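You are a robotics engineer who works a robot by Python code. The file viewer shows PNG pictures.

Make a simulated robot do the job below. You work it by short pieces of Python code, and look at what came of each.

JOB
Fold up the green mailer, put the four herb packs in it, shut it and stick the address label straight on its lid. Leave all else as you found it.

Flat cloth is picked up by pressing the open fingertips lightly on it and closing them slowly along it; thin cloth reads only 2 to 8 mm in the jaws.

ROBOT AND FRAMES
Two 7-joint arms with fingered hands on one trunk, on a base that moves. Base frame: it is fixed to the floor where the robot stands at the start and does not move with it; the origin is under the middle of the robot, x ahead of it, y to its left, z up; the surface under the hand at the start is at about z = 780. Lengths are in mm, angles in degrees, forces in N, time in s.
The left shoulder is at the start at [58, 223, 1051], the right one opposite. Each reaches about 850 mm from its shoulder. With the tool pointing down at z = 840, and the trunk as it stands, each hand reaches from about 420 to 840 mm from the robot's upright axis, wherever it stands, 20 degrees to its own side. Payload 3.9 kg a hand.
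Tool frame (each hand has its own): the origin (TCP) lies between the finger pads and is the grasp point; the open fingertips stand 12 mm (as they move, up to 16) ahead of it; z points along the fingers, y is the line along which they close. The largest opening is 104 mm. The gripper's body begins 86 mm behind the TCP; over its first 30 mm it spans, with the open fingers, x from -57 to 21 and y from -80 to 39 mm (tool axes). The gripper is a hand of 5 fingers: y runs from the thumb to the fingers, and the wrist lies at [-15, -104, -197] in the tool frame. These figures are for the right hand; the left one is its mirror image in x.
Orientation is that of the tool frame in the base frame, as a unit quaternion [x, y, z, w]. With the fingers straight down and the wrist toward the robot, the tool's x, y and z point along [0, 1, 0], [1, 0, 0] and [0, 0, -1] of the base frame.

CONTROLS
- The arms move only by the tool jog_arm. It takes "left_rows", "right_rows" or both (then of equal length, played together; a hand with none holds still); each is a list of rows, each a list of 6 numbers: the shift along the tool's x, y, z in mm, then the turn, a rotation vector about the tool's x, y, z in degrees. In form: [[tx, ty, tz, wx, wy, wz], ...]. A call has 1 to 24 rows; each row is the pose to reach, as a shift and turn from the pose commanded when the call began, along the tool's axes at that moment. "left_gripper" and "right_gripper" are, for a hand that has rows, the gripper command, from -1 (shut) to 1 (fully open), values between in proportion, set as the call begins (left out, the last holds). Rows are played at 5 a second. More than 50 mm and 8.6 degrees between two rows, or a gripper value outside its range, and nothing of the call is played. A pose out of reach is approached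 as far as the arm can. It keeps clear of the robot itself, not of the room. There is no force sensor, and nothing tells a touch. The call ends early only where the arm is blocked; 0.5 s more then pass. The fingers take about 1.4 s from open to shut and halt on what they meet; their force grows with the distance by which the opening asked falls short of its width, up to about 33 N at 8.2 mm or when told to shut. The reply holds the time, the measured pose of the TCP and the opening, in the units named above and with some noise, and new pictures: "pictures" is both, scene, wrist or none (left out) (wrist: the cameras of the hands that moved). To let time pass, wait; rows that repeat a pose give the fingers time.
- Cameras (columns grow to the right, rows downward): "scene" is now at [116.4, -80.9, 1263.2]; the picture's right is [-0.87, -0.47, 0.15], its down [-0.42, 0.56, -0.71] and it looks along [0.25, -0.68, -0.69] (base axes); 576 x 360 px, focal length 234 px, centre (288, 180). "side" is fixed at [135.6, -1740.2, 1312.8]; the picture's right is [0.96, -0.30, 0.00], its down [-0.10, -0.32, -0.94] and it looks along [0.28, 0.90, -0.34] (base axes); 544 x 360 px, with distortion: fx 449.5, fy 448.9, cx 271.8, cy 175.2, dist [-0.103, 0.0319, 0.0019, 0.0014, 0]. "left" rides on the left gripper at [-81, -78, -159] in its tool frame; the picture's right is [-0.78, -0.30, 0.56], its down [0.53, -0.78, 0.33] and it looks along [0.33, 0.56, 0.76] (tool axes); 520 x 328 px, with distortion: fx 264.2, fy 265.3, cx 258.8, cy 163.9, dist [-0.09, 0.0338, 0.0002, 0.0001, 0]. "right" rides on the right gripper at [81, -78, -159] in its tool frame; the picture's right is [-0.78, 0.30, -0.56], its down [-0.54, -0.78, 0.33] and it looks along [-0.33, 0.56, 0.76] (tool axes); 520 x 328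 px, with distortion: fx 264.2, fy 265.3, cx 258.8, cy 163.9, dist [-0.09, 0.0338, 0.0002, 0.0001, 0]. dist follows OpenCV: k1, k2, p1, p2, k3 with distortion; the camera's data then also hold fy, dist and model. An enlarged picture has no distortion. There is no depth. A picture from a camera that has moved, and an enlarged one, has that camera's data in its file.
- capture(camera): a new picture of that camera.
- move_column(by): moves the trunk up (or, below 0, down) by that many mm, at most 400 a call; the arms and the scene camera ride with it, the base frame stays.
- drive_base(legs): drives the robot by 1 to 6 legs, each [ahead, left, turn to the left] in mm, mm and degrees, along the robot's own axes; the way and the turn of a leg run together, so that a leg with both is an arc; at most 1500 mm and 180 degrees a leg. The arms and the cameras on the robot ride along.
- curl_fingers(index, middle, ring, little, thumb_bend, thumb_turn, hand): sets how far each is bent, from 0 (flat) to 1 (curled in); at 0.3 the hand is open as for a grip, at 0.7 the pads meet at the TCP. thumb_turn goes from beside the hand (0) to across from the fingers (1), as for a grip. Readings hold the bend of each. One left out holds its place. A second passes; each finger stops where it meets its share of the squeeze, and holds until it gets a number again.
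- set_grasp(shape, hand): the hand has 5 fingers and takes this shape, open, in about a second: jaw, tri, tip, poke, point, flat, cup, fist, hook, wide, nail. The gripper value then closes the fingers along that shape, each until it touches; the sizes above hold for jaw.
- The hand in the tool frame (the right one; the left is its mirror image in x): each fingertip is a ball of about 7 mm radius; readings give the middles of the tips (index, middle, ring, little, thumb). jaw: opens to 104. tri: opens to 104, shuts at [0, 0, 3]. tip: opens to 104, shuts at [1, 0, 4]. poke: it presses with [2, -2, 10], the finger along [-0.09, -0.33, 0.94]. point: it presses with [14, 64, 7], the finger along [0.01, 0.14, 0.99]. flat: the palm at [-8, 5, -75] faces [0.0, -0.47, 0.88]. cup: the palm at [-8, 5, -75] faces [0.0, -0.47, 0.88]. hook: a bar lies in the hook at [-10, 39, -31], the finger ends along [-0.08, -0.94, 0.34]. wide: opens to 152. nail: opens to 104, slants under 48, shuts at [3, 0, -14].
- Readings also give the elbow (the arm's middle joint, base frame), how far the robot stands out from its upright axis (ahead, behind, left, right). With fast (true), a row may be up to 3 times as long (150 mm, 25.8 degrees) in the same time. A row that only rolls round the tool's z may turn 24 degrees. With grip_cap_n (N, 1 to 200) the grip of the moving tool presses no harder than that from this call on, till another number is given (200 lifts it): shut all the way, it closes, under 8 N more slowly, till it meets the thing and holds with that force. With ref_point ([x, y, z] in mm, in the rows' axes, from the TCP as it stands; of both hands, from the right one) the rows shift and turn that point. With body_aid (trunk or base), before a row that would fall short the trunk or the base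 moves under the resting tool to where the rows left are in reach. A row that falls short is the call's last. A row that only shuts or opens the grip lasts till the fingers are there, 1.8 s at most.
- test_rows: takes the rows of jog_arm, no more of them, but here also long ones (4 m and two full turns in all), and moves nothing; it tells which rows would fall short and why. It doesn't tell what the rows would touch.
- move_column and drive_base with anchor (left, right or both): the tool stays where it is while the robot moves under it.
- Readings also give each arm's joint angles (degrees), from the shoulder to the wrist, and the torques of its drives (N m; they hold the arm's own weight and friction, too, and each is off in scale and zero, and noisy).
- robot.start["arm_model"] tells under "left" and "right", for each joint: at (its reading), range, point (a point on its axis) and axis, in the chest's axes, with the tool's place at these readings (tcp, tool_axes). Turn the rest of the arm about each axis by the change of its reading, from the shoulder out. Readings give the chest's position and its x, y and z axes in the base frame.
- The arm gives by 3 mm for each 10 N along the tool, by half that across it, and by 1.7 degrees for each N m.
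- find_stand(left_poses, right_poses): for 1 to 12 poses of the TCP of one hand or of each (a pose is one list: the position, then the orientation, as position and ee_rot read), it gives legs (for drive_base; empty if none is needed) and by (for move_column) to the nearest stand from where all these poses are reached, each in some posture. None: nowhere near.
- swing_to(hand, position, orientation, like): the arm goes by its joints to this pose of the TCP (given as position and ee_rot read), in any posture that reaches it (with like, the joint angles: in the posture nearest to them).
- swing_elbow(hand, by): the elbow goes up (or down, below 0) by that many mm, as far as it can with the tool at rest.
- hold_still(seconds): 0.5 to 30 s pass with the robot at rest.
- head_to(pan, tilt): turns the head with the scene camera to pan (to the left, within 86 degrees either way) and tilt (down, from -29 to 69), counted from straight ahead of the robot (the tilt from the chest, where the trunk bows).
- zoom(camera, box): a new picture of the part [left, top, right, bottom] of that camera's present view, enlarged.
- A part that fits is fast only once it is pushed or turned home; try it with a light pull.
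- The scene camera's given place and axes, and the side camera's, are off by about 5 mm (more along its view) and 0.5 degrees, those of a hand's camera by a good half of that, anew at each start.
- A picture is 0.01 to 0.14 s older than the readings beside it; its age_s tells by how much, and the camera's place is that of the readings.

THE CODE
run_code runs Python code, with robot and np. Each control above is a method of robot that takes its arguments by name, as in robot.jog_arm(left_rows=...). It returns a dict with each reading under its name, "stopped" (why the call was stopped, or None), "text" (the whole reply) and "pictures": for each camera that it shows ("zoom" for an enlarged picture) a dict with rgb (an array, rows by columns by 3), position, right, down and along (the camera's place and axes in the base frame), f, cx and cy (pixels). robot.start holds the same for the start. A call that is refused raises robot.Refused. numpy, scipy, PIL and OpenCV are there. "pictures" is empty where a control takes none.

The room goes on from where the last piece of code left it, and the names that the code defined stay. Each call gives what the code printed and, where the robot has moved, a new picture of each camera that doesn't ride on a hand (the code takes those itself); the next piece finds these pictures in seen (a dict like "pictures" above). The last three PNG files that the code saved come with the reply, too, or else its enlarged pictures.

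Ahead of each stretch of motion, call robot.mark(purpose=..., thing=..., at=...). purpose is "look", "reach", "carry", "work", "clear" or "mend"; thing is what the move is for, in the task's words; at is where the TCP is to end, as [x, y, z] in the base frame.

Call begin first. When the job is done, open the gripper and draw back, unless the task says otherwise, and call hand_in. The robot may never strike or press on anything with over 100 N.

Request:
begin()

```text
The code runs in /workdir/runs/start0.
time_s: 0.0
left_position: [499.9, -59.5, 1056.5]
left_ee_rot: [0.707, 0.708, -0.001, -0.001]
left_finger_gap: 104.0
left_shape: jaw
left_bend: [0.3, 0.3, 0.3, 0.3, 0.3, 0.97]
left_fingertips: [[-5.5, 57.7, 3.0], [11.1, 59.4, 4.4], [27.6, 59.5, 0.1], [43.0, 56.7, -18.8], [-0.8, -59.6, 1.2]]
left_joint angles: [105.8, 1.8, -59.0, 89.8, 55.5, -115.2, 71.4]
left_joint torques: [17.22, 1.08, 6.43, -0.57, -0.8, 0.15, -0.11]
left_elbow: [382.9, 215.3, 1097.5]
right_position: [370.0, -506.2, 1002.6]
right_ee_rot: [0.707, 0.708, 0.0, 0.0]
right_finger_gap: 103.8
right_shape: jaw
right_bend: [0.3, 0.3, 0.3, 0.3, 0.3, 0.97]
right_fingertips: [[6.2, 58.5, 3.1], [-10.6, 59.4, 4.2], [-28.2, 59.2, 0.3], [-42.8, 56.7, -19.1], [-0.6, -58.6, 2.1]]
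right_joint angles: [47.5, 124.7, -34.5, 111.0, 118.2, -51.2, -0.5]
right_joint torques: [2.69, 11.15, 6.92, -2.73, -0.15, 0.87, 0.03]
right_elbow: [-37.5, -498.5, 1201.3]
trunk travel left (down, up): [-175.0, 216.0]
robot x, y, heading: [1.8, -2.0, 0.1]
stands out: [576.0, 424.0, 287.0, 580.0]
chest position: [19.8, -2.1, 1056.5]
chest axes: [[0.9859, 0.0004, -0.1674], [0.0, 1.0, 0.0024], [0.1674, -0.0024, 0.9859]]
head pan, tilt: [-62.1, 39.4]
at 0 s; pictures: scene, side
```

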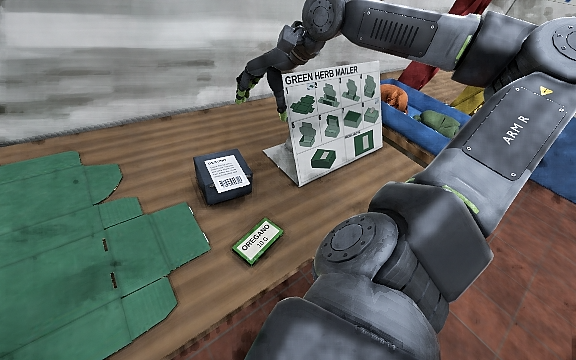

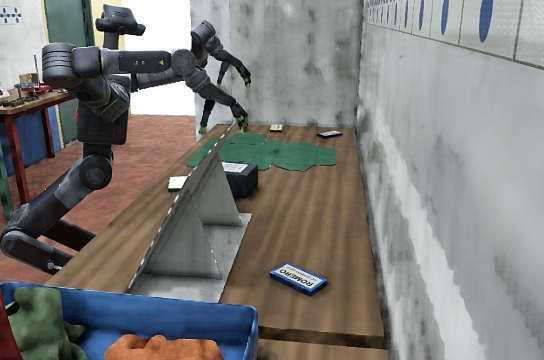

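```python
from PIL import Image
import cv2, json
def save(p,name,scale=1):
    im=Image.fromarray(np.asarray(p['rgb']).astype(np.uint8))
    if scale!=1: im=im.resize((int(im.width*scale),int(im.height*scale)),Image.LANCZOS)
    im.save(name)
print(robot.start.keys())
print(robot.start['arm_model'])
r=robot.zoom(camera='scene',box=[275,55,395,195])
p=r['pictures']['zoom'];print(p['rgb'].shape,{k:v for k,v in p.items() if k!='rgb'})
save(p,'a.png')
r=robot.zoom(camera='side',box=[160,110,360,210])
save(r['pictures']['zoom'],'b.png')
```

```text
dict_keys(['stopped', 'text', 'time_s', 'left_position', 'left_ee_rot', 'left_finger_gap', 'left_shape', 'left_bend', 'left_fingertips', 'left_joint angles', 'left_joint torques', 'left_elbow', 'right_position', 'right_ee_rot', 'right_finger_gap', 'right_shape', 'right_bend', 'right_fingertips', 'right_joint angles', 'right_joint torques', 'right_elbow', 'trunk travel left (down, up)', 'robot x, y, heading', 'stands out', 'chest position', 'chest axes', 'head pan, tilt', 'pictures', 'arm_model'])
{'left': {'at': [105.85, 1.82, -59.03, 89.75, 55.5, -115.19, 71.38], 'range': [[-66.0, 170.0], [-23.0, 147.0], [-147.0, 147.0], [2.0, 144.0], [-164.0, 164.0], [-115.0, 115.0], [-172.0, 172.0]], 'point': [[39.0, 156.0, 0.1], [39.1, 225.6, 0.0], [133.5, 228.7, 26.9], [351.7, 218.9, 99.7], [360.2, 136.8, 154.1], [337.4, -39.1, 258.0], [377.3, -39.2, 220.3]], 'axis': [[-0.0004, -1.0, 0.0024], [-0.2739, 0.0024, 0.9618], [-0.9613, -0.032, -0.2737], [0.2504, -0.5164, -0.8189], [0.111, 0.8556, -0.5056], [-0.6509, -0.3219, -0.6876], [-0.7268, 0.0027, 0.6868]], 'slides': [False, False, False, False, False, False, False], 'tcp': [473.3, -54.8, 81.1], 'tool_axes': [[0.0001, 1.0, -0.0037], [0.9859, 0.0005, 0.1672], [0.1672, -0.0037, -0.9859]]}, 'right':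 {'at': [47.51, 124.73, -34.48, 110.98, 118.25, -51.24, -0.51], 'range': [[-66.0, 170.0], [-23.0, 147.0], [-147.0, 147.0], [2.0, 144.0], [-164.0, 164.0], [-115.0, 115.0], [-172.0, 172.0]], 'point': [[38.9, -151.0, 0.9], [38.9, -220.5, 1.0], [-2.5, -301.2, 39.0], [-81.0, -495.9, 133.5], [13.5, -514.2, 156.1], [217.1, -515.6, 184.3], [257.1, -515.8, 146.6]], 'axis': [[-0.0004, -1.0, 0.0024], [-0.6748, -0.0015, -0.738], [-0.4208, -0.8207, 0.3864], [-0.1177, 0.4718, 0.8738], [0.9905, -0.007, 0.1371], [-0.0067, -1.0, -0.0027], [0.7271, -0.0031, -0.6865]], 'slides': [False, False, False, False, False, False, False], 'tcp': [353.2, -501.4, 7.3], 'tool_axes': [[0.0006, 1.0, -0.0038], [0.9859, 0.0, 0.1676], [0.1676, -0.0039, -0.9859]]}}
(360, 576, 3) {'position': array([ 116.4,  -80.9, 1263.2]), 'right': array([-0.8712, -0.4685,  0.1468]), 'down': array([-0.4222,  0.5623, -0.711 ]), 'along': array([ 0.2506, -0.6814, -0.6877]), 'f': 601.9, 'cx': 167.1, 'cy': 321.4, 'age_s': 0.031}
at 0 s; pictures: a.png, b.png
```

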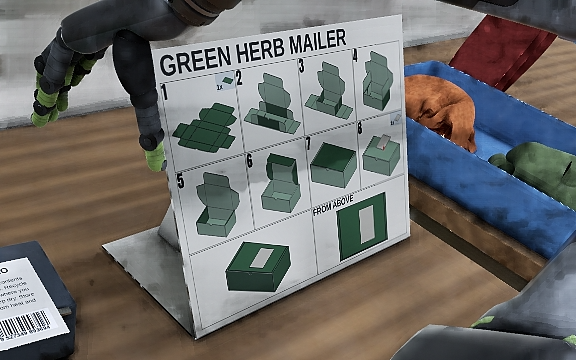

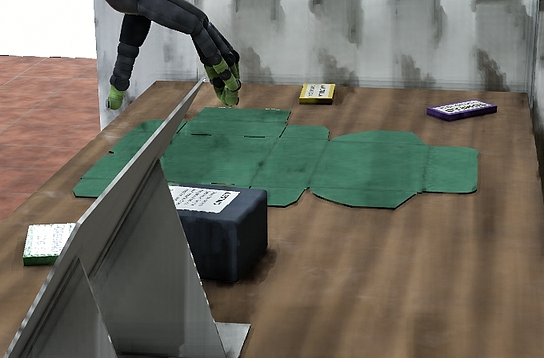

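```python
ims=[]
for i,b in enumerate([[282,78,342,118],[325,72,385,112],[288,110,348,150],[328,100,388,140],[300,140,345,175],[340,125,390,165]]):
    r=robot.zoom(camera='scene',box=b); ims.append(r['pictures']['zoom']['rgb'])
    print(ims[-1].shape)
for k in range(3):
    Image.fromarray(np.hstack(ims[2*k:2*k+2]).astype(np.uint8)).resize((1728,540),Image.LANCZOS).save(f'c{k}.png')
```

```text
(360, 576, 3)
(360, 576, 3)
(360, 576, 3)
(360, 576, 3)
(360, 576, 3)
(360, 576, 3)
at 0 s; pictures: c0.png, c1.png, c2.png
```

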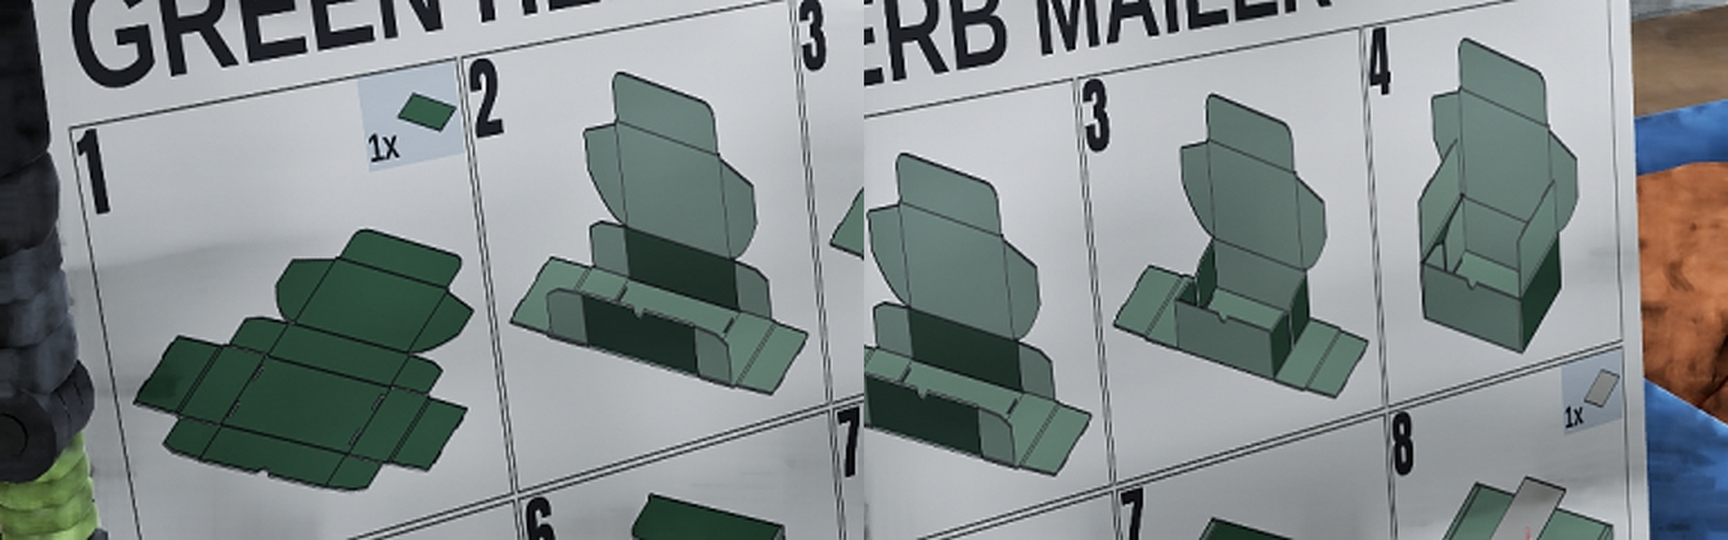

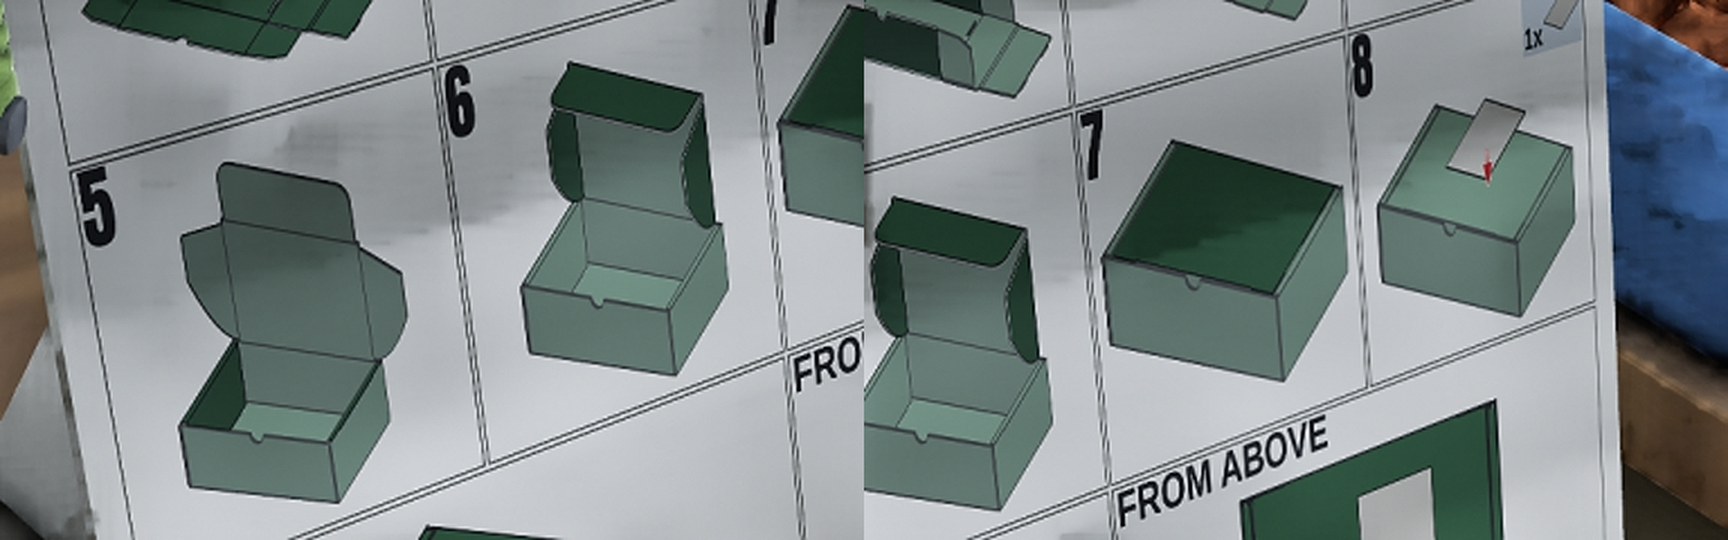

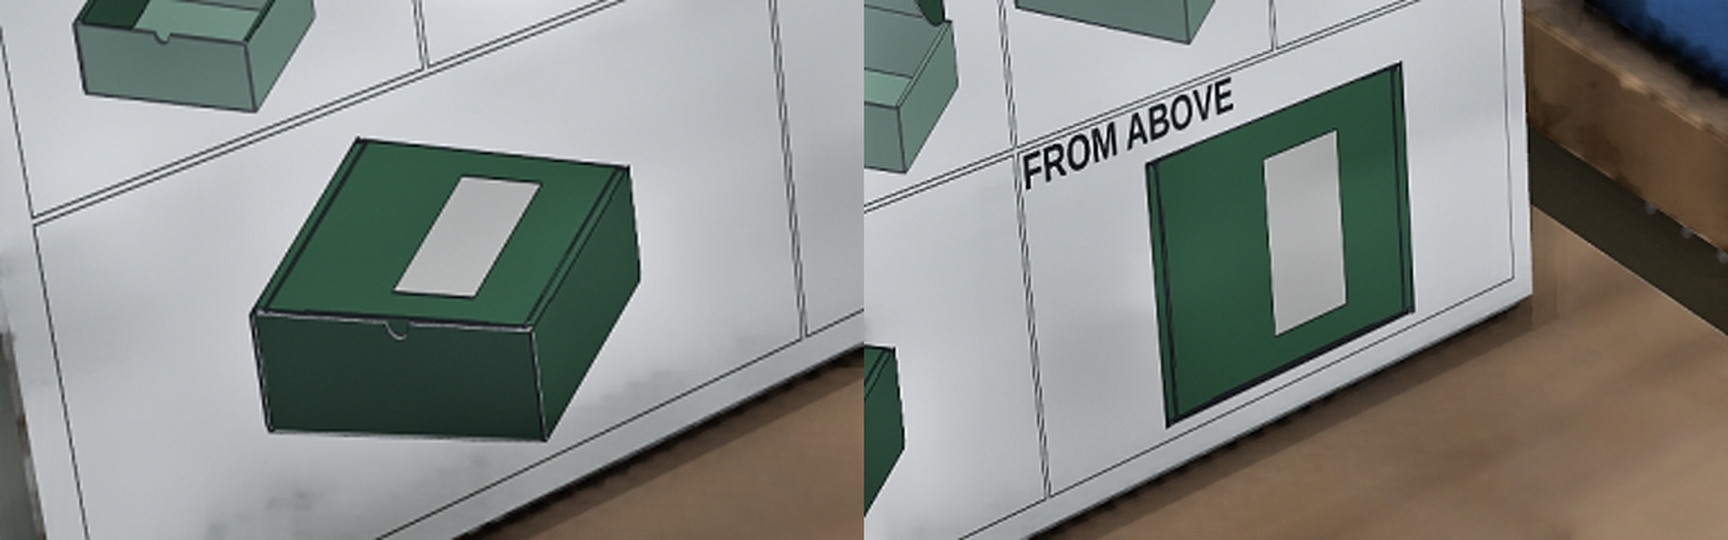

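```python
P0=robot.start['pictures']
r=robot.zoom(camera='scene',box=[180,135,300,275]); save(r['pictures']['zoom'],'a.png',1.5); Zlabel=r['pictures']['zoom']
robot.mark(purpose='look',thing='green mailer',at=[500,-60,1056])
r=robot.head_to(pan=-5,tilt=45)
S1=r['pictures']['scene']; print({k:v for k,v in S1.items() if k!='rgb'})
save(S1,'b.png',2)
pl=robot.capture(camera='left')['pictures']['left'];pr=robot.capture(camera='right')['pictures']['right']
Image.fromarray(np.hstack([pl['rgb'],pr['rgb']]).astype(np.uint8)).resize((1560,492)).save('c.png')
print({k:v for k,v in pl.items() if k!='rgb'})
```

```text
{'position': array([ 156.8,  -10.1, 1248.1]), 'right': array([-0.0844, -0.9964,  0.012 ]), 'down': array([-0.8122,  0.0618, -0.5801]), 'along': array([ 0.5773, -0.0587, -0.8144]), 'f': 234.1, 'cx': 288.0, 'cy': 180.0, 'age_s': 0.028}
{'position': array([ 423.5, -140.1, 1214.8]), 'right': array([-0.2968, -0.7756, -0.5572]), 'down': array([-0.7785,  0.5344, -0.3293]), 'along': array([ 0.5531,  0.336 , -0.7623]), 'f': 264.2, 'cx': 258.8, 'cy': 163.9, 'fy': 265.3, 'dist': array([-0.09  ,  0.0338,  0.0002,  0.0001,  0.    ]), 'model': 'radial', 'age_s': 0.016}
at 2 s; pictures: scene, side, a.png, b.png, c.png
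```

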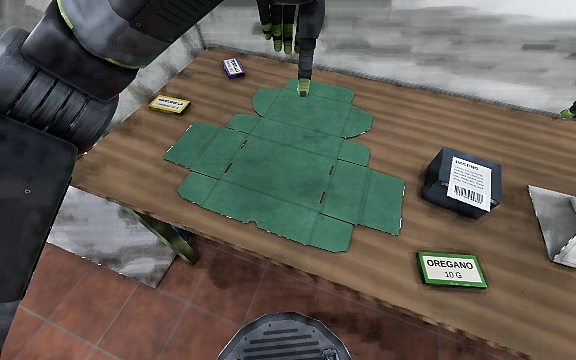

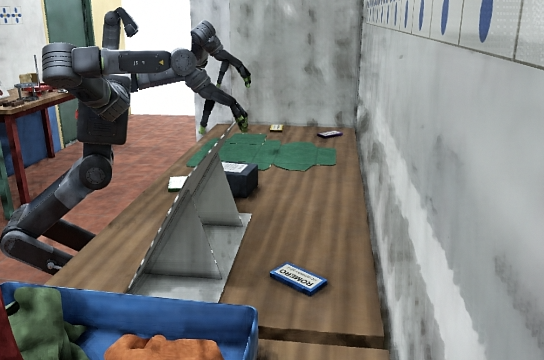

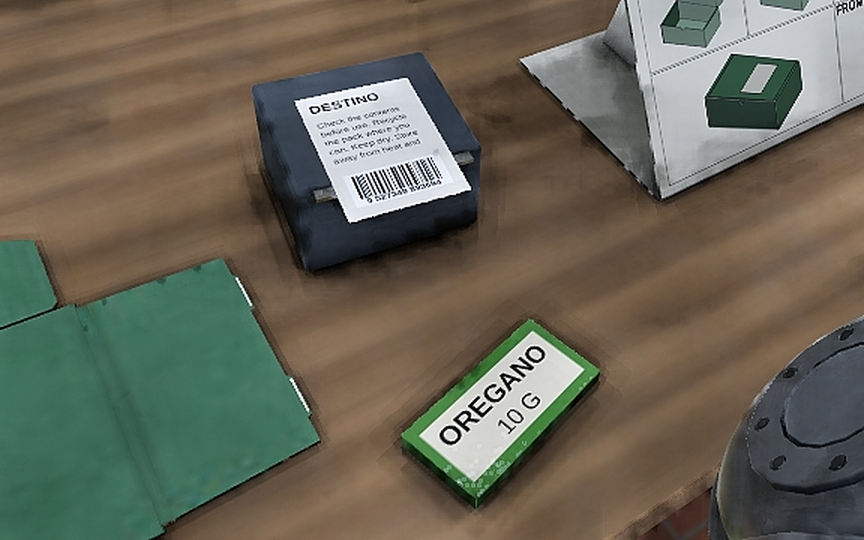

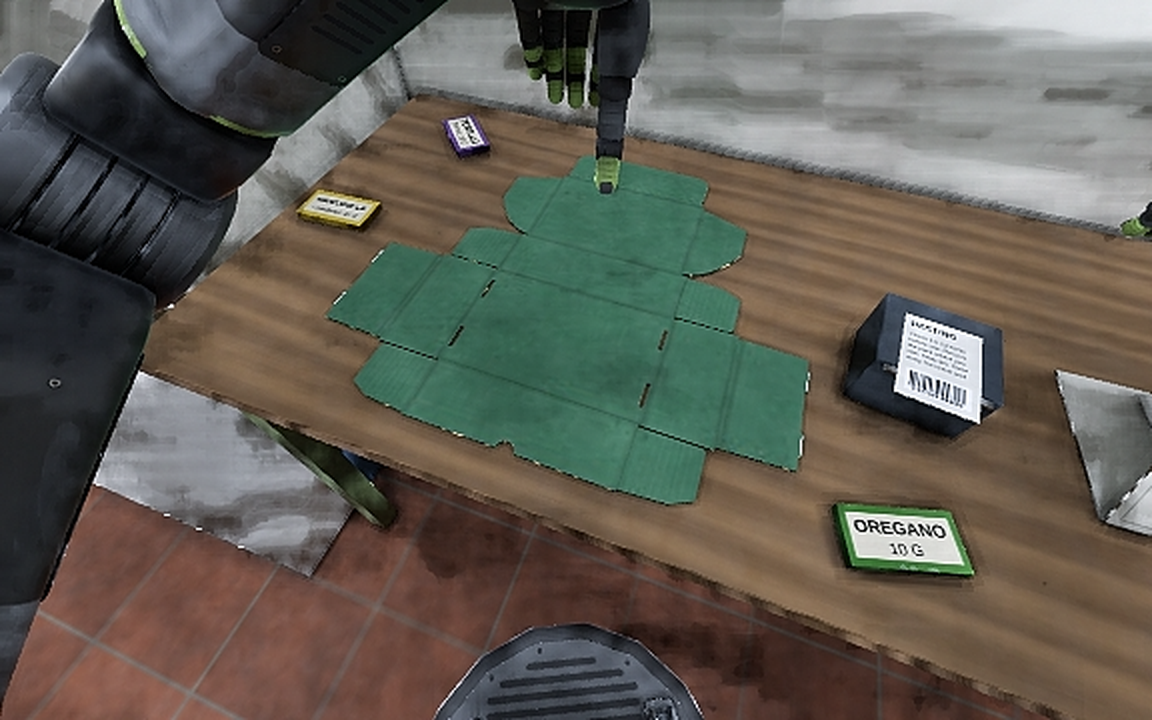

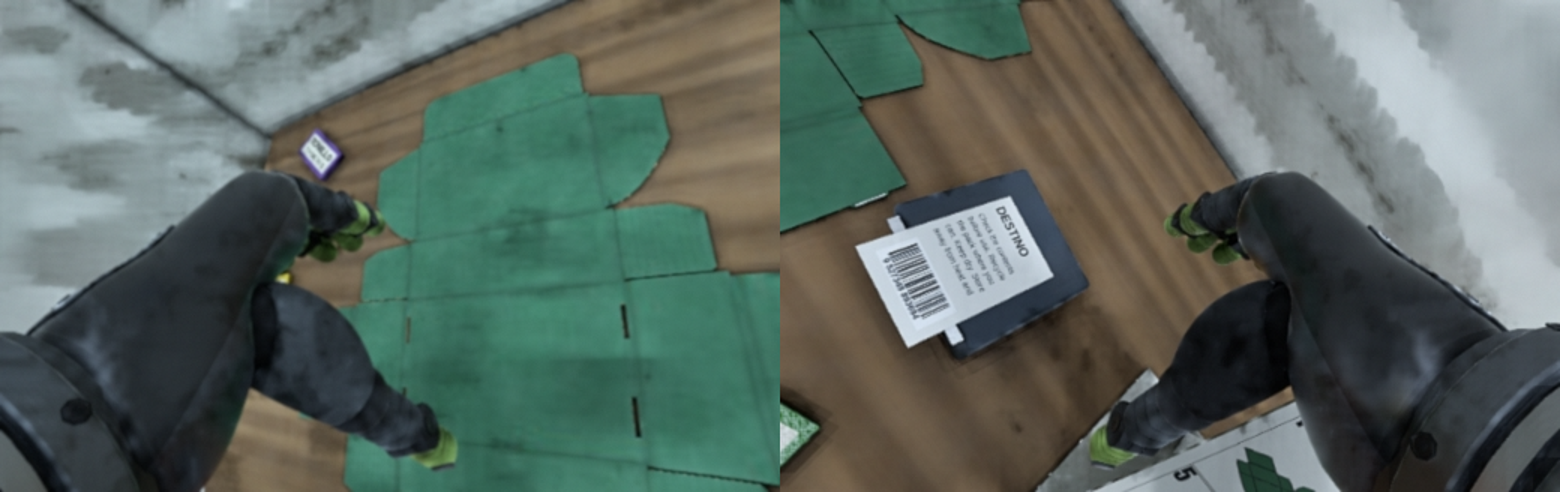

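```python
from scipy.spatial.transform import Rotation as Rot
def proj(p,X):
    X=np.asarray(X,float); d=X-np.asarray(p['position'])
    x=d@np.asarray(p['right']); y=d@np.asarray(p['down']); z=d@np.asarray(p['along'])
    z=np.where(z>1e-3,z,1e-3)
    x=x/z;y=y/z
    if p.get('dist') is not None:
        k1,k2,p1,p2,k3=p['dist']; r2=x*x+y*y; g=1+k1*r2+k2*r2*r2+k3*r2**3
        x,y=x*g+2*p1*x*y+p2*(r2+2*x*x), y*g+p1*(r2+2*y*y)+2*p2*x*y
    return np.stack([p['f']*x+p['cx'],p.get('fy',p['f'])*y+p['cy']],-1)
def ray(p,uv):
    x=(uv[0]-p['cx'])/p['f']; y=(uv[1]-p['cy'])/p.get('fy',p['f'])
    if p.get('dist') is not None:
        x,y=cv2.undistortPoints(np.array([[[x,y]]],float),np.eye(3),np.array(p['dist']))[0,0]
    d=np.asarray(p['right'])*x+np.asarray(p['down'])*y+np.asarray(p['along'])
    return np.asarray(p['position'],float),d/np.linalg.norm(d)
def onz(p,uv,z):
    o,d=ray(p,uv); return o+d*(z-o[2])/d[2]
def tri(*pairs):
    A=np.zeros((3,3));b=np.zeros(3);rs=[]
    for p,uv in pairs:
        o,d=ray(p,uv);M=np.eye(3)-np.outer(d,d);A+=M;b+=M@o;rs.append((o,M))
    X=np.linalg.solve(A,b)
    return X,[round(float(np.linalg.norm(M@(X-o))),1) for o,M in rs]
def ortho(ps,org,ex,ey,xr,yr,res,z):
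    # image: up = +ex, left=+ey
    xs=np.arange(xr[1],xr[0],-res); ys=np.arange(yr[1],yr[0],-res)
    G=np.zeros((len(xs),len(ys),3)); G[...,:2]=np.asarray(org)[:2]+xs[:,None,None]*np.asarray(ex)[:2]+ys[None,:,None]*np.asarray(ey)[:2]; G[...,2]=z
    out=np.zeros(G.shape,np.uint8)
    for p in ps:
        uv=proj(p,G).astype(np.float32); h,w=p['rgb'].shape[:2]
        m=(uv[...,0]>=0)&(uv[...,0]<w-1)&(uv[...,1]>=0)&(uv[...,1]<h-1)
        im=cv2.remap(np.asarray(p['rgb']).astype(np.uint8),uv[...,0],uv[...,1],cv2.INTER_CUBIC)
        out[m]=im[m]
    return out
def grid(im,xr,yr,res,step=50):
    im=im.copy()
    for x in np.arange(np.ceil(xr[0]/step)*step,xr[1],step):
        v=int(round((xr[1]-x)/res)); 
        cv2.putText(im,str(int(x)),(2,v-2),0,0.4,(255,255,0),1)
        for y in np.arange(np.ceil(yr[0]/step)*step,yr[1],step):
            u=int(round((yr[1]-y)/res)); cv2.drawMarker(im,(u,v),(255,255,0),cv2.MARKER_CROSS,7,1)
    for y in np.arange(np.ceil(yr[0]/step)*step,yr[1],step):
        u=int(round((yr[1]-y)/res)); cv2.putText(im,str(int(y)),(u+2,12),0,0.4,(255,255,0),1)
    return im
def zm(cam,box): return robot.zoom(camera=cam,box=[float(b) for b in box])['pictures']['zoom']
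Z1=[zm('scene',[x,y,x+144,y+90]) for x in (130,260,390) for y in (45,125,205)]
xr=(150,1000);yr=(-600,550)
o=ortho([S1]+Z1,[0,0],[1,0],[0,1],xr,yr,0.8,781)
Image.fromarray(grid(o,xr,yr,0.8)).save('a.png')
o2=ortho([pl],[0,0],[1,0],[0,1],xr,yr,0.8,781)
Image.fromarray(grid(o2,xr,yr,0.8)).save('b.png')
```

```text
at 2 s; pictures: a.png, b.png
```

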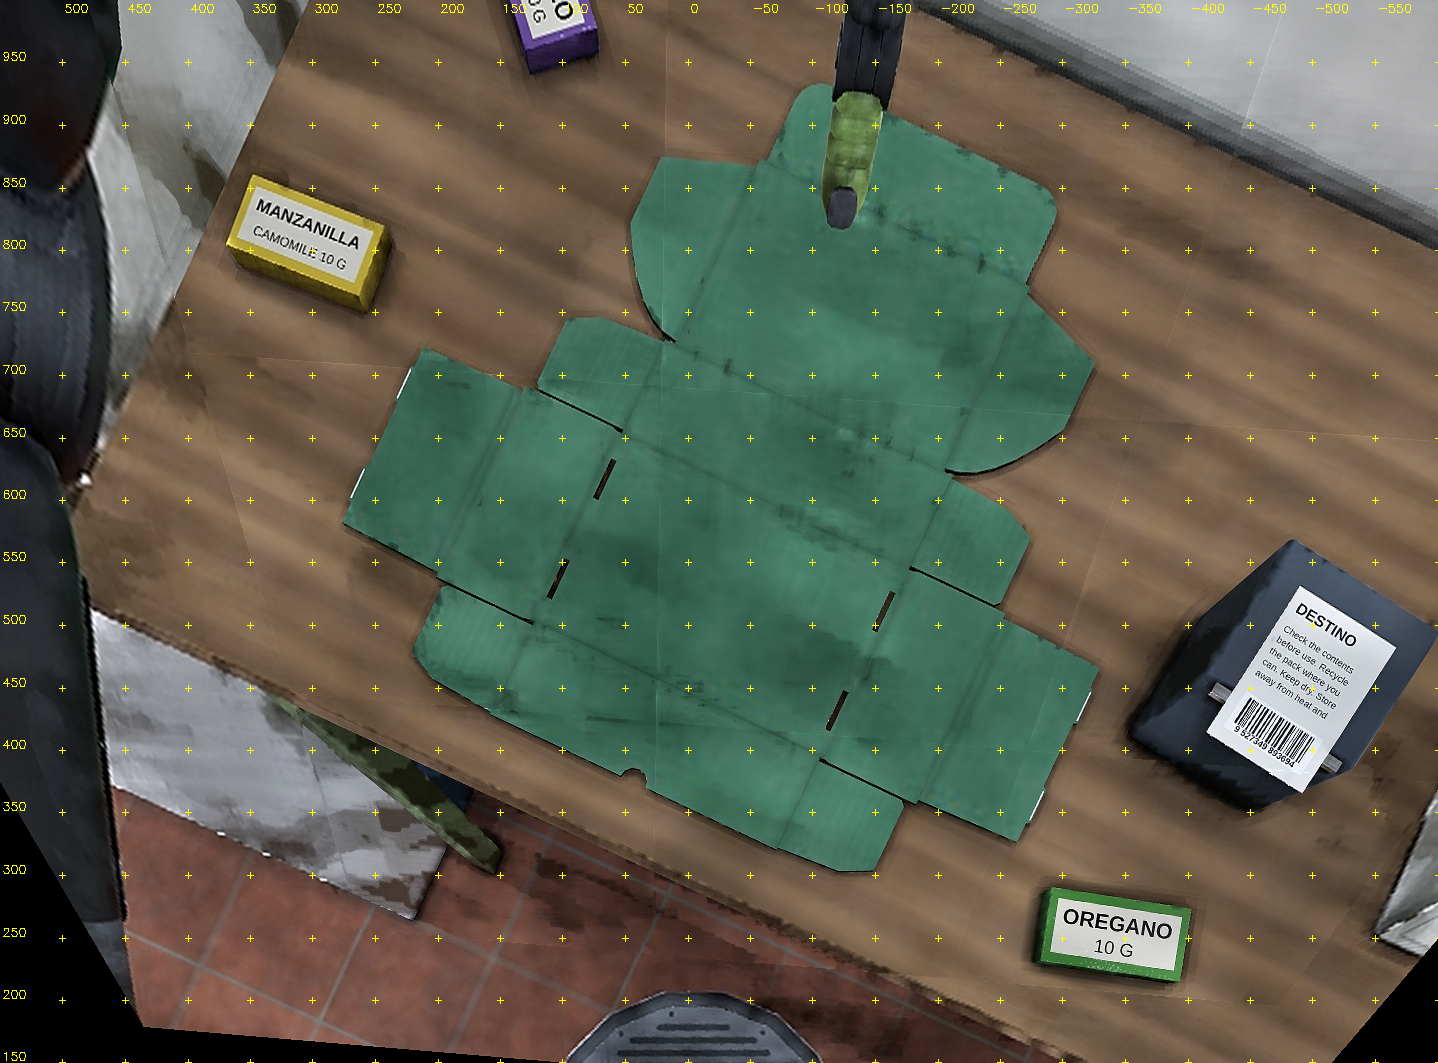

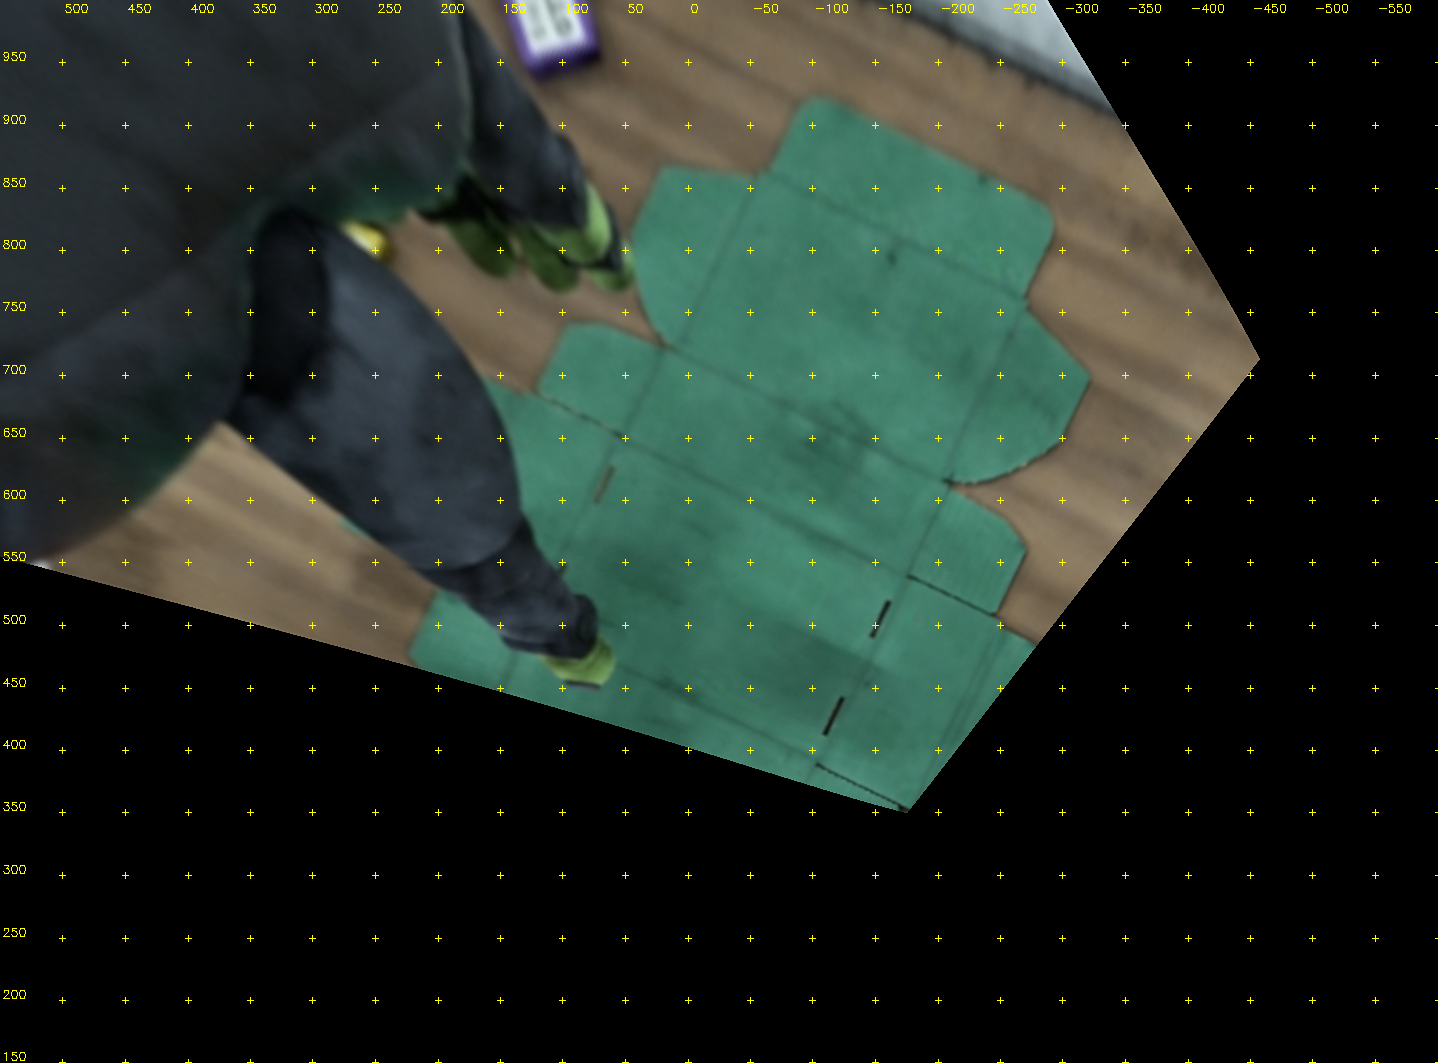

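```python
th=np.radians(-25.6); BX=np.array([np.cos(th),np.sin(th),0]); BY=np.array([-np.sin(th),np.cos(th),0]); BO=np.array([523.5,-27,780.])
Z2=[zm('scene',[x,y,x+96,y+60]) for x in (155,240,325) for y in (70,120,170,210)]
xr=(-220,450);yr=(-340,340)
o=ortho([S1]+Z1+Z2,BO,BX,BY,xr,yr,0.5,781)
Image.fromarray(grid(o,xr,yr,0.5)).save('a.png')
ZL=[zm('left',[x,y,x+173,y+109]) for x in (200,346) for y in (20,120,218)]
o=ortho([pl]+ZL,BO,BX,BY,xr,yr,0.5,781)
Image.fromarray(grid(o,xr,yr,0.5)).save('b.png')
save(zm('side',[180,125,280,185]),'c.png',2)
```

```text
at 2 s; pictures: a.png, b.png, c.png
```

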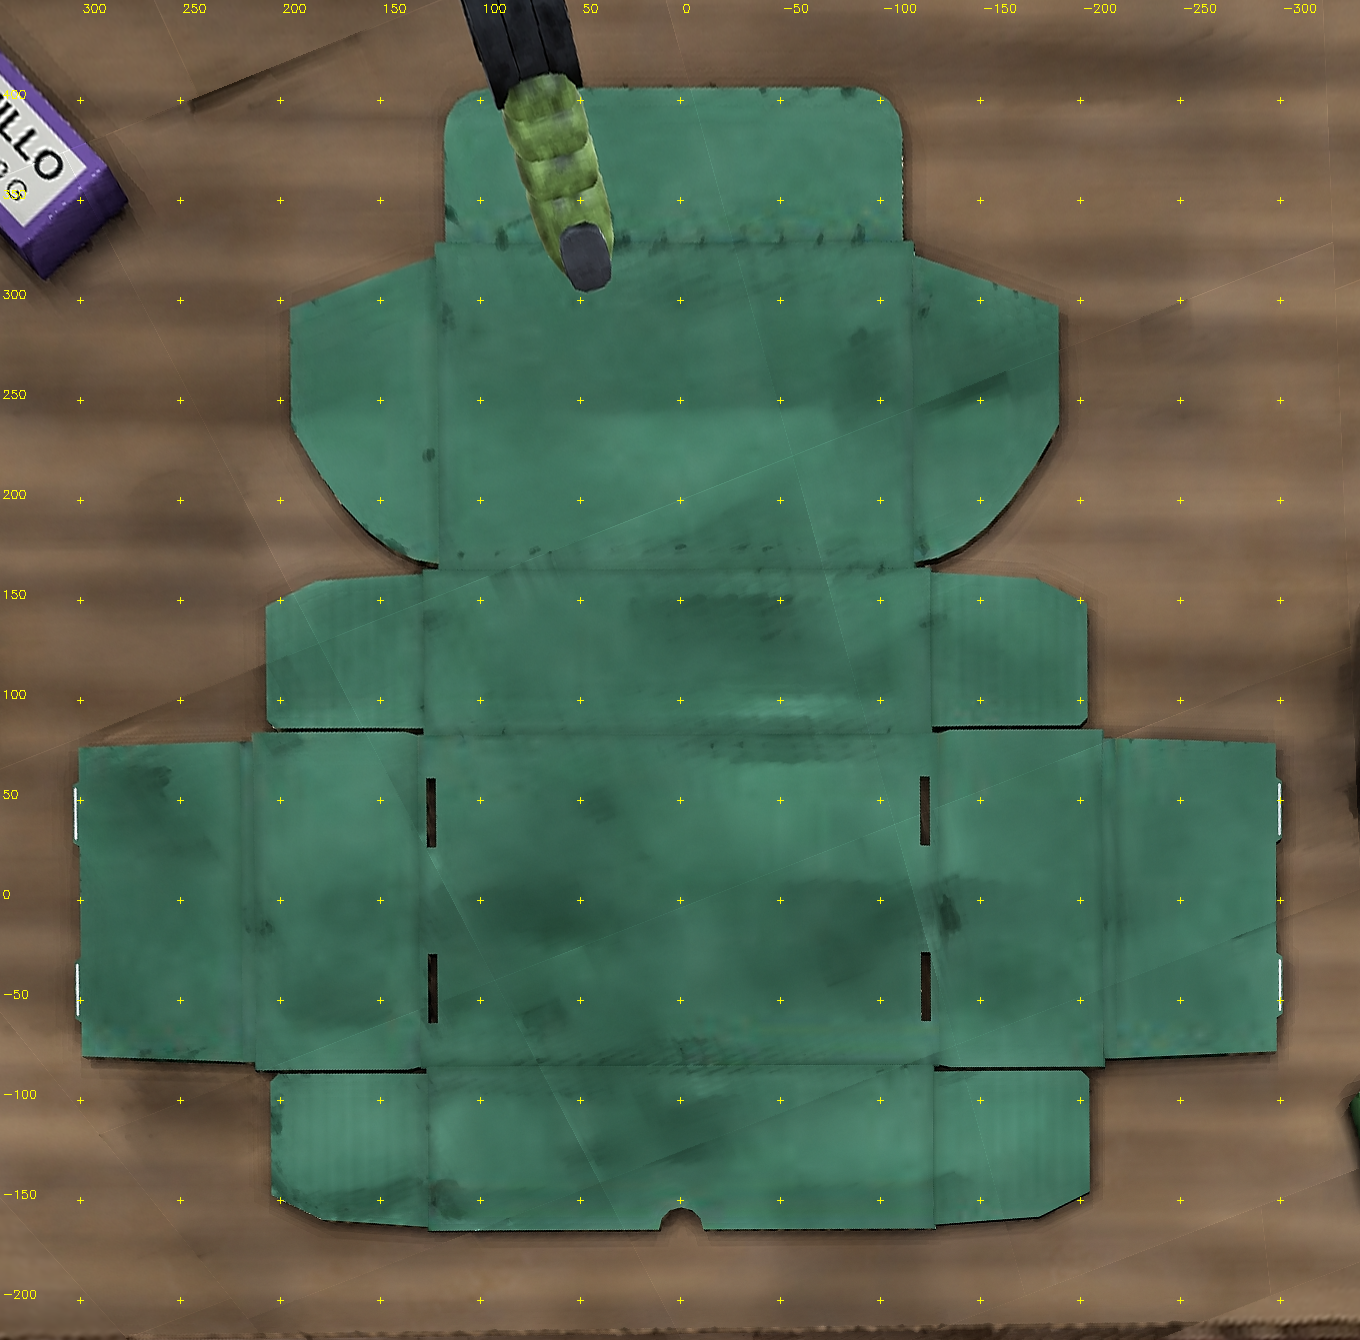

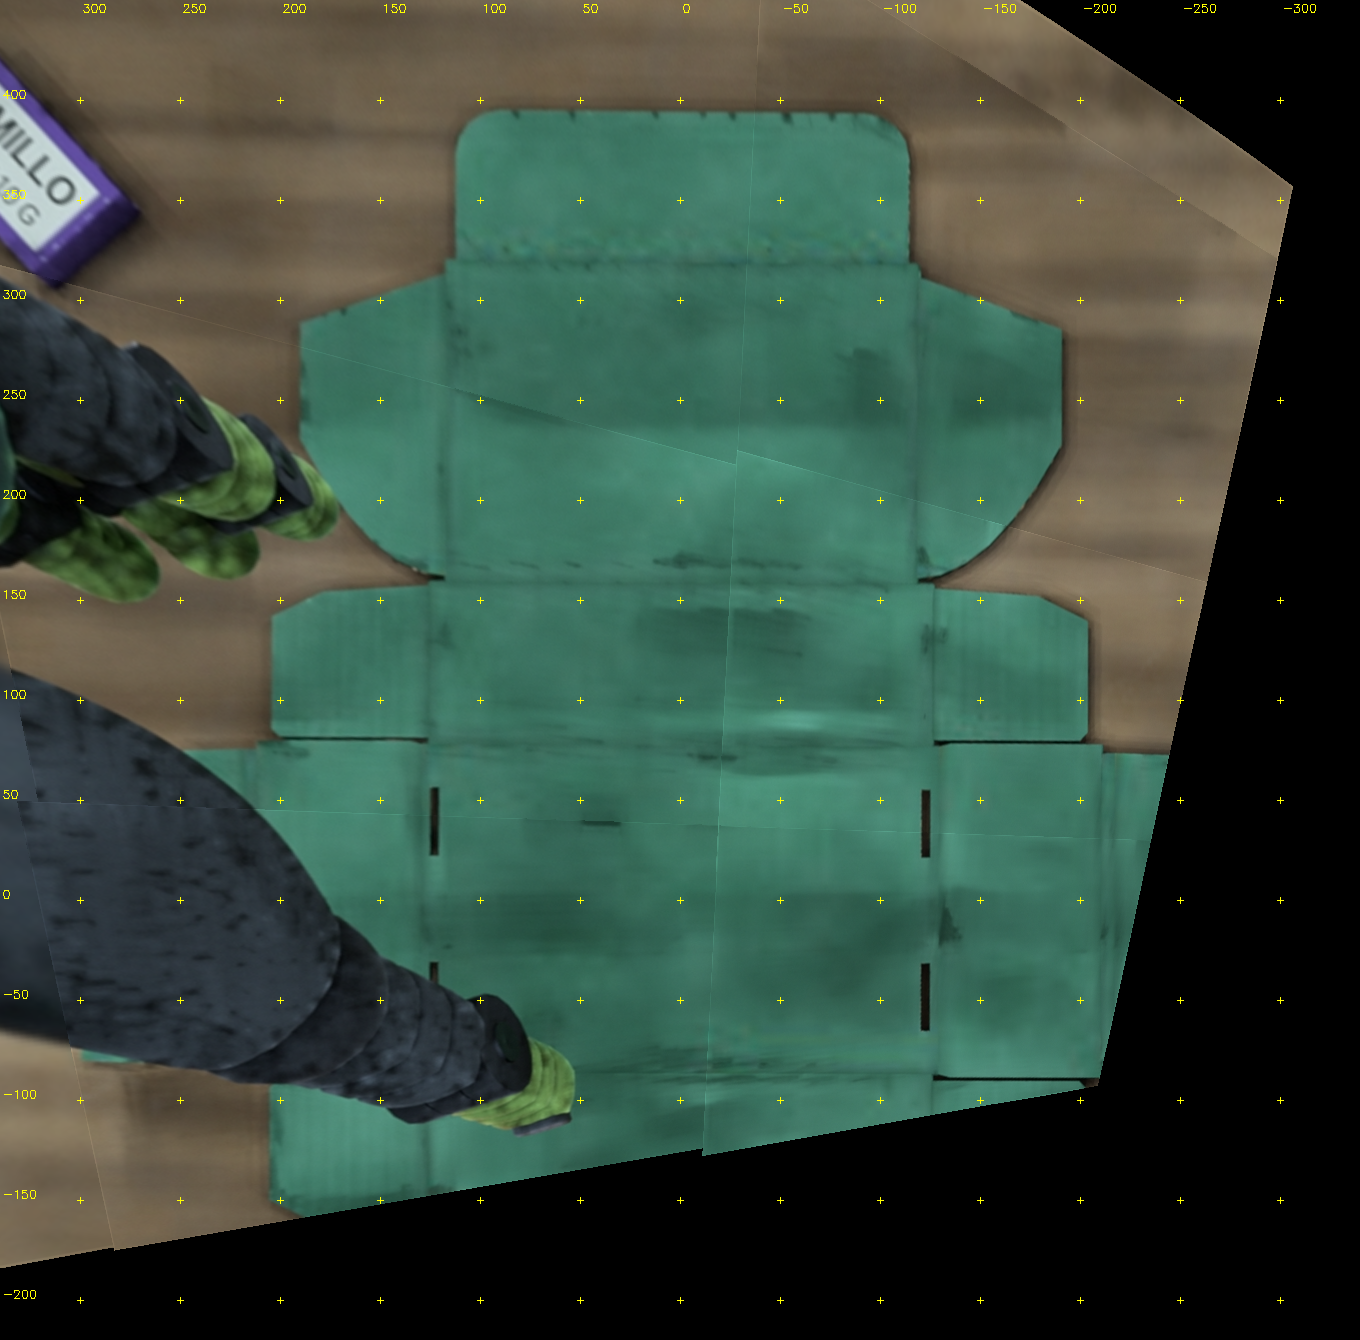

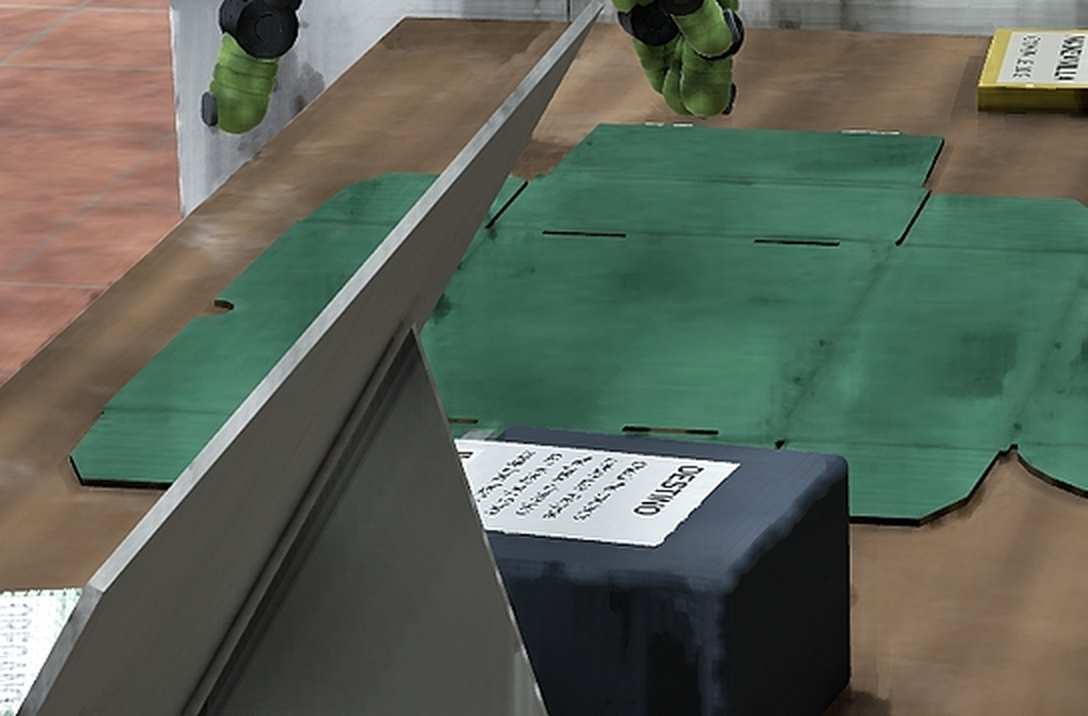

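```python
save(zm('side',[165,10,275,140]),'a.png',2.5)
save(zm('side',[195,85,255,140]),'b.png',2)
a=zm('scene',[245,0,345,100]); b=zm('right',[240,100,400,328]); 
Image.fromarray(np.hstack([a['rgb'][:328],b['rgb']])).resize((1644,492)).save('c.png')
sd=P0['side']
print('romero',onz(sd,(299,277),795))
print('table far corner',onz(sd,(384,338),780),onz(sd,(358,127),780),onz(sd,(216,126),780))
```

```text
Traceback (most recent call last):
  File "code6", line 5, in <module>
    Image.fromarray(np.hstack([a['rgb'][:328],b['rgb']])).resize((1644,492)).save('c.png')
                    ~~~~~~~~~^^^^^^^^^^^^^^^^^^^^^^^^^^^
ValueError: all the input array dimensions except for the concatenation axis must match exactly, but along dimension 0, the array at index 0 has size 328 and the array at index 1 has size 327
at 2 s; pictures: a.png, b.png
```

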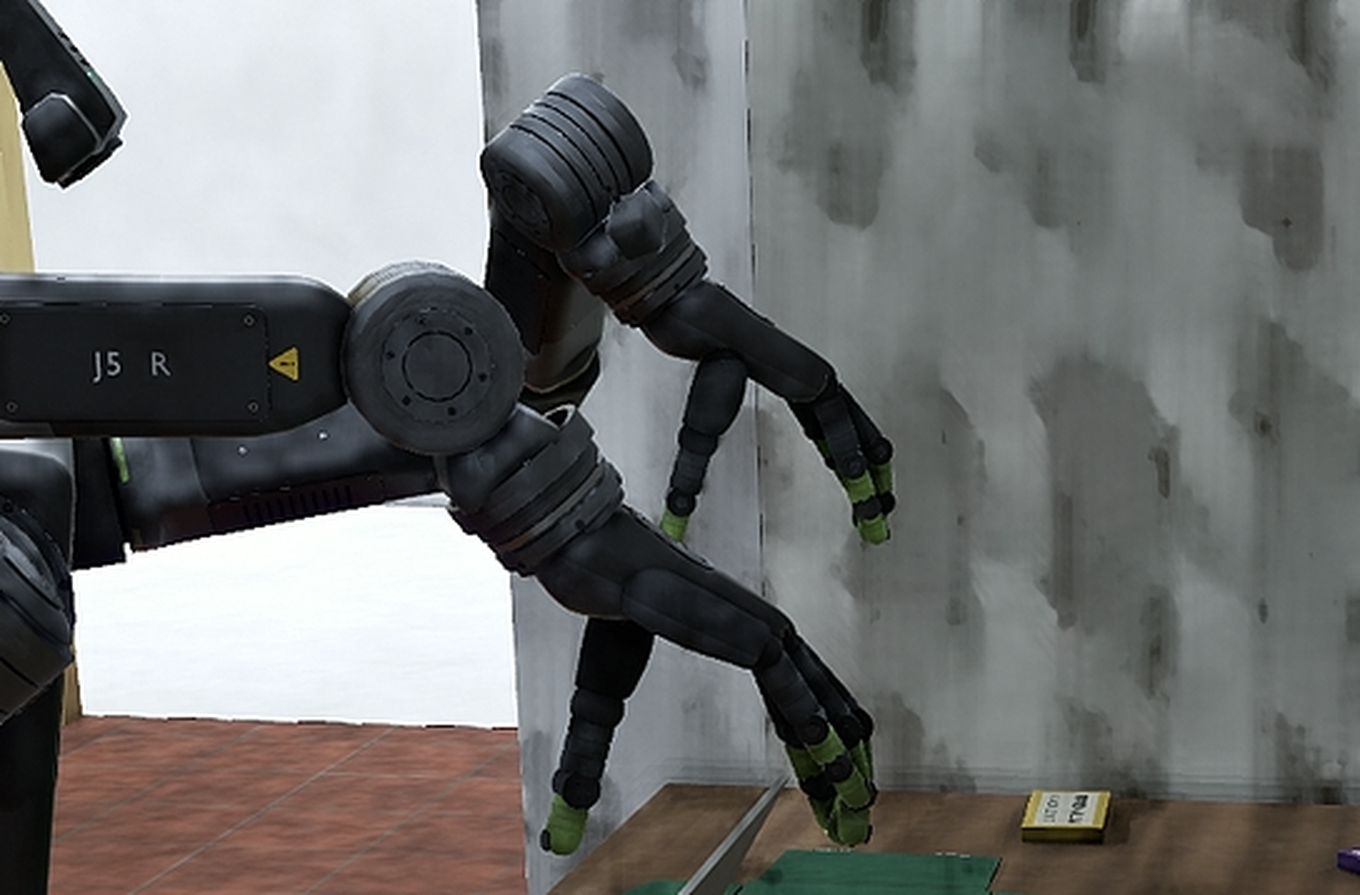

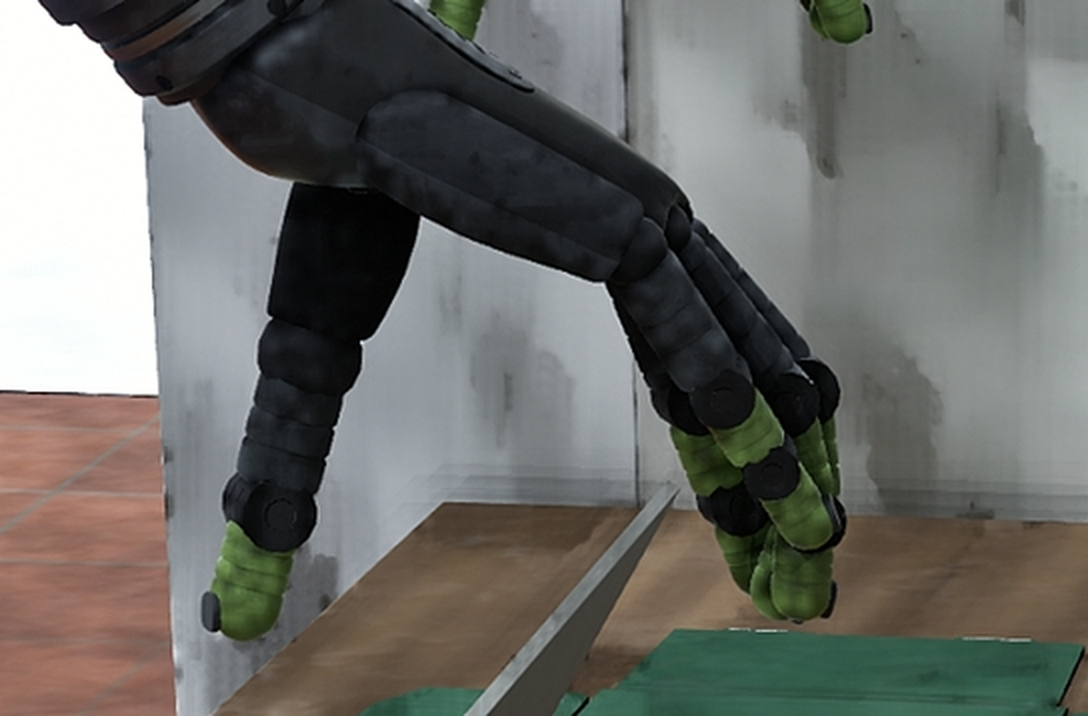

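```python
def hs(ims,name,scale=1.0):
    ims=[np.asarray(i['rgb'] if isinstance(i,dict) else i).astype(np.uint8) for i in ims]
    h=max(i.shape[0] for i in ims)
    o=np.hstack([np.pad(i,((0,h-i.shape[0]),(0,0),(0,0))) for i in ims])
    im=Image.fromarray(o); im.resize((int(im.width*scale),int(im.height*scale)),Image.LANCZOS).save(name)
hs([zm('right',[195,270,265,320]),zm('right',[245,125,325,185])],'a.png',1.5)
hs([zm('side',[194,118,214,138]),zm('side',[230,113,254,137])],'b.png',1.5)
hs([zm('scene',[250,0,340,100]),zm('scene',[285,70,325,105])],'c.png',1.5)
sd=P0['side']
print('romero',onz(sd,(299,277),795))
print('table corners',onz(sd,(384,338),780),onz(sd,(358,127),780),onz(sd,(216,126),780))
```

```text
romero [ 429.32330498 -984.99830375  795.        ]
table corners [  511.61366511 -1193.20327263   780.        ] [1198.30208897  226.90998713  780.        ] [521.89722267 457.26044568 780.        ]
at 2 s; pictures: a.png, b.png, c.png
```

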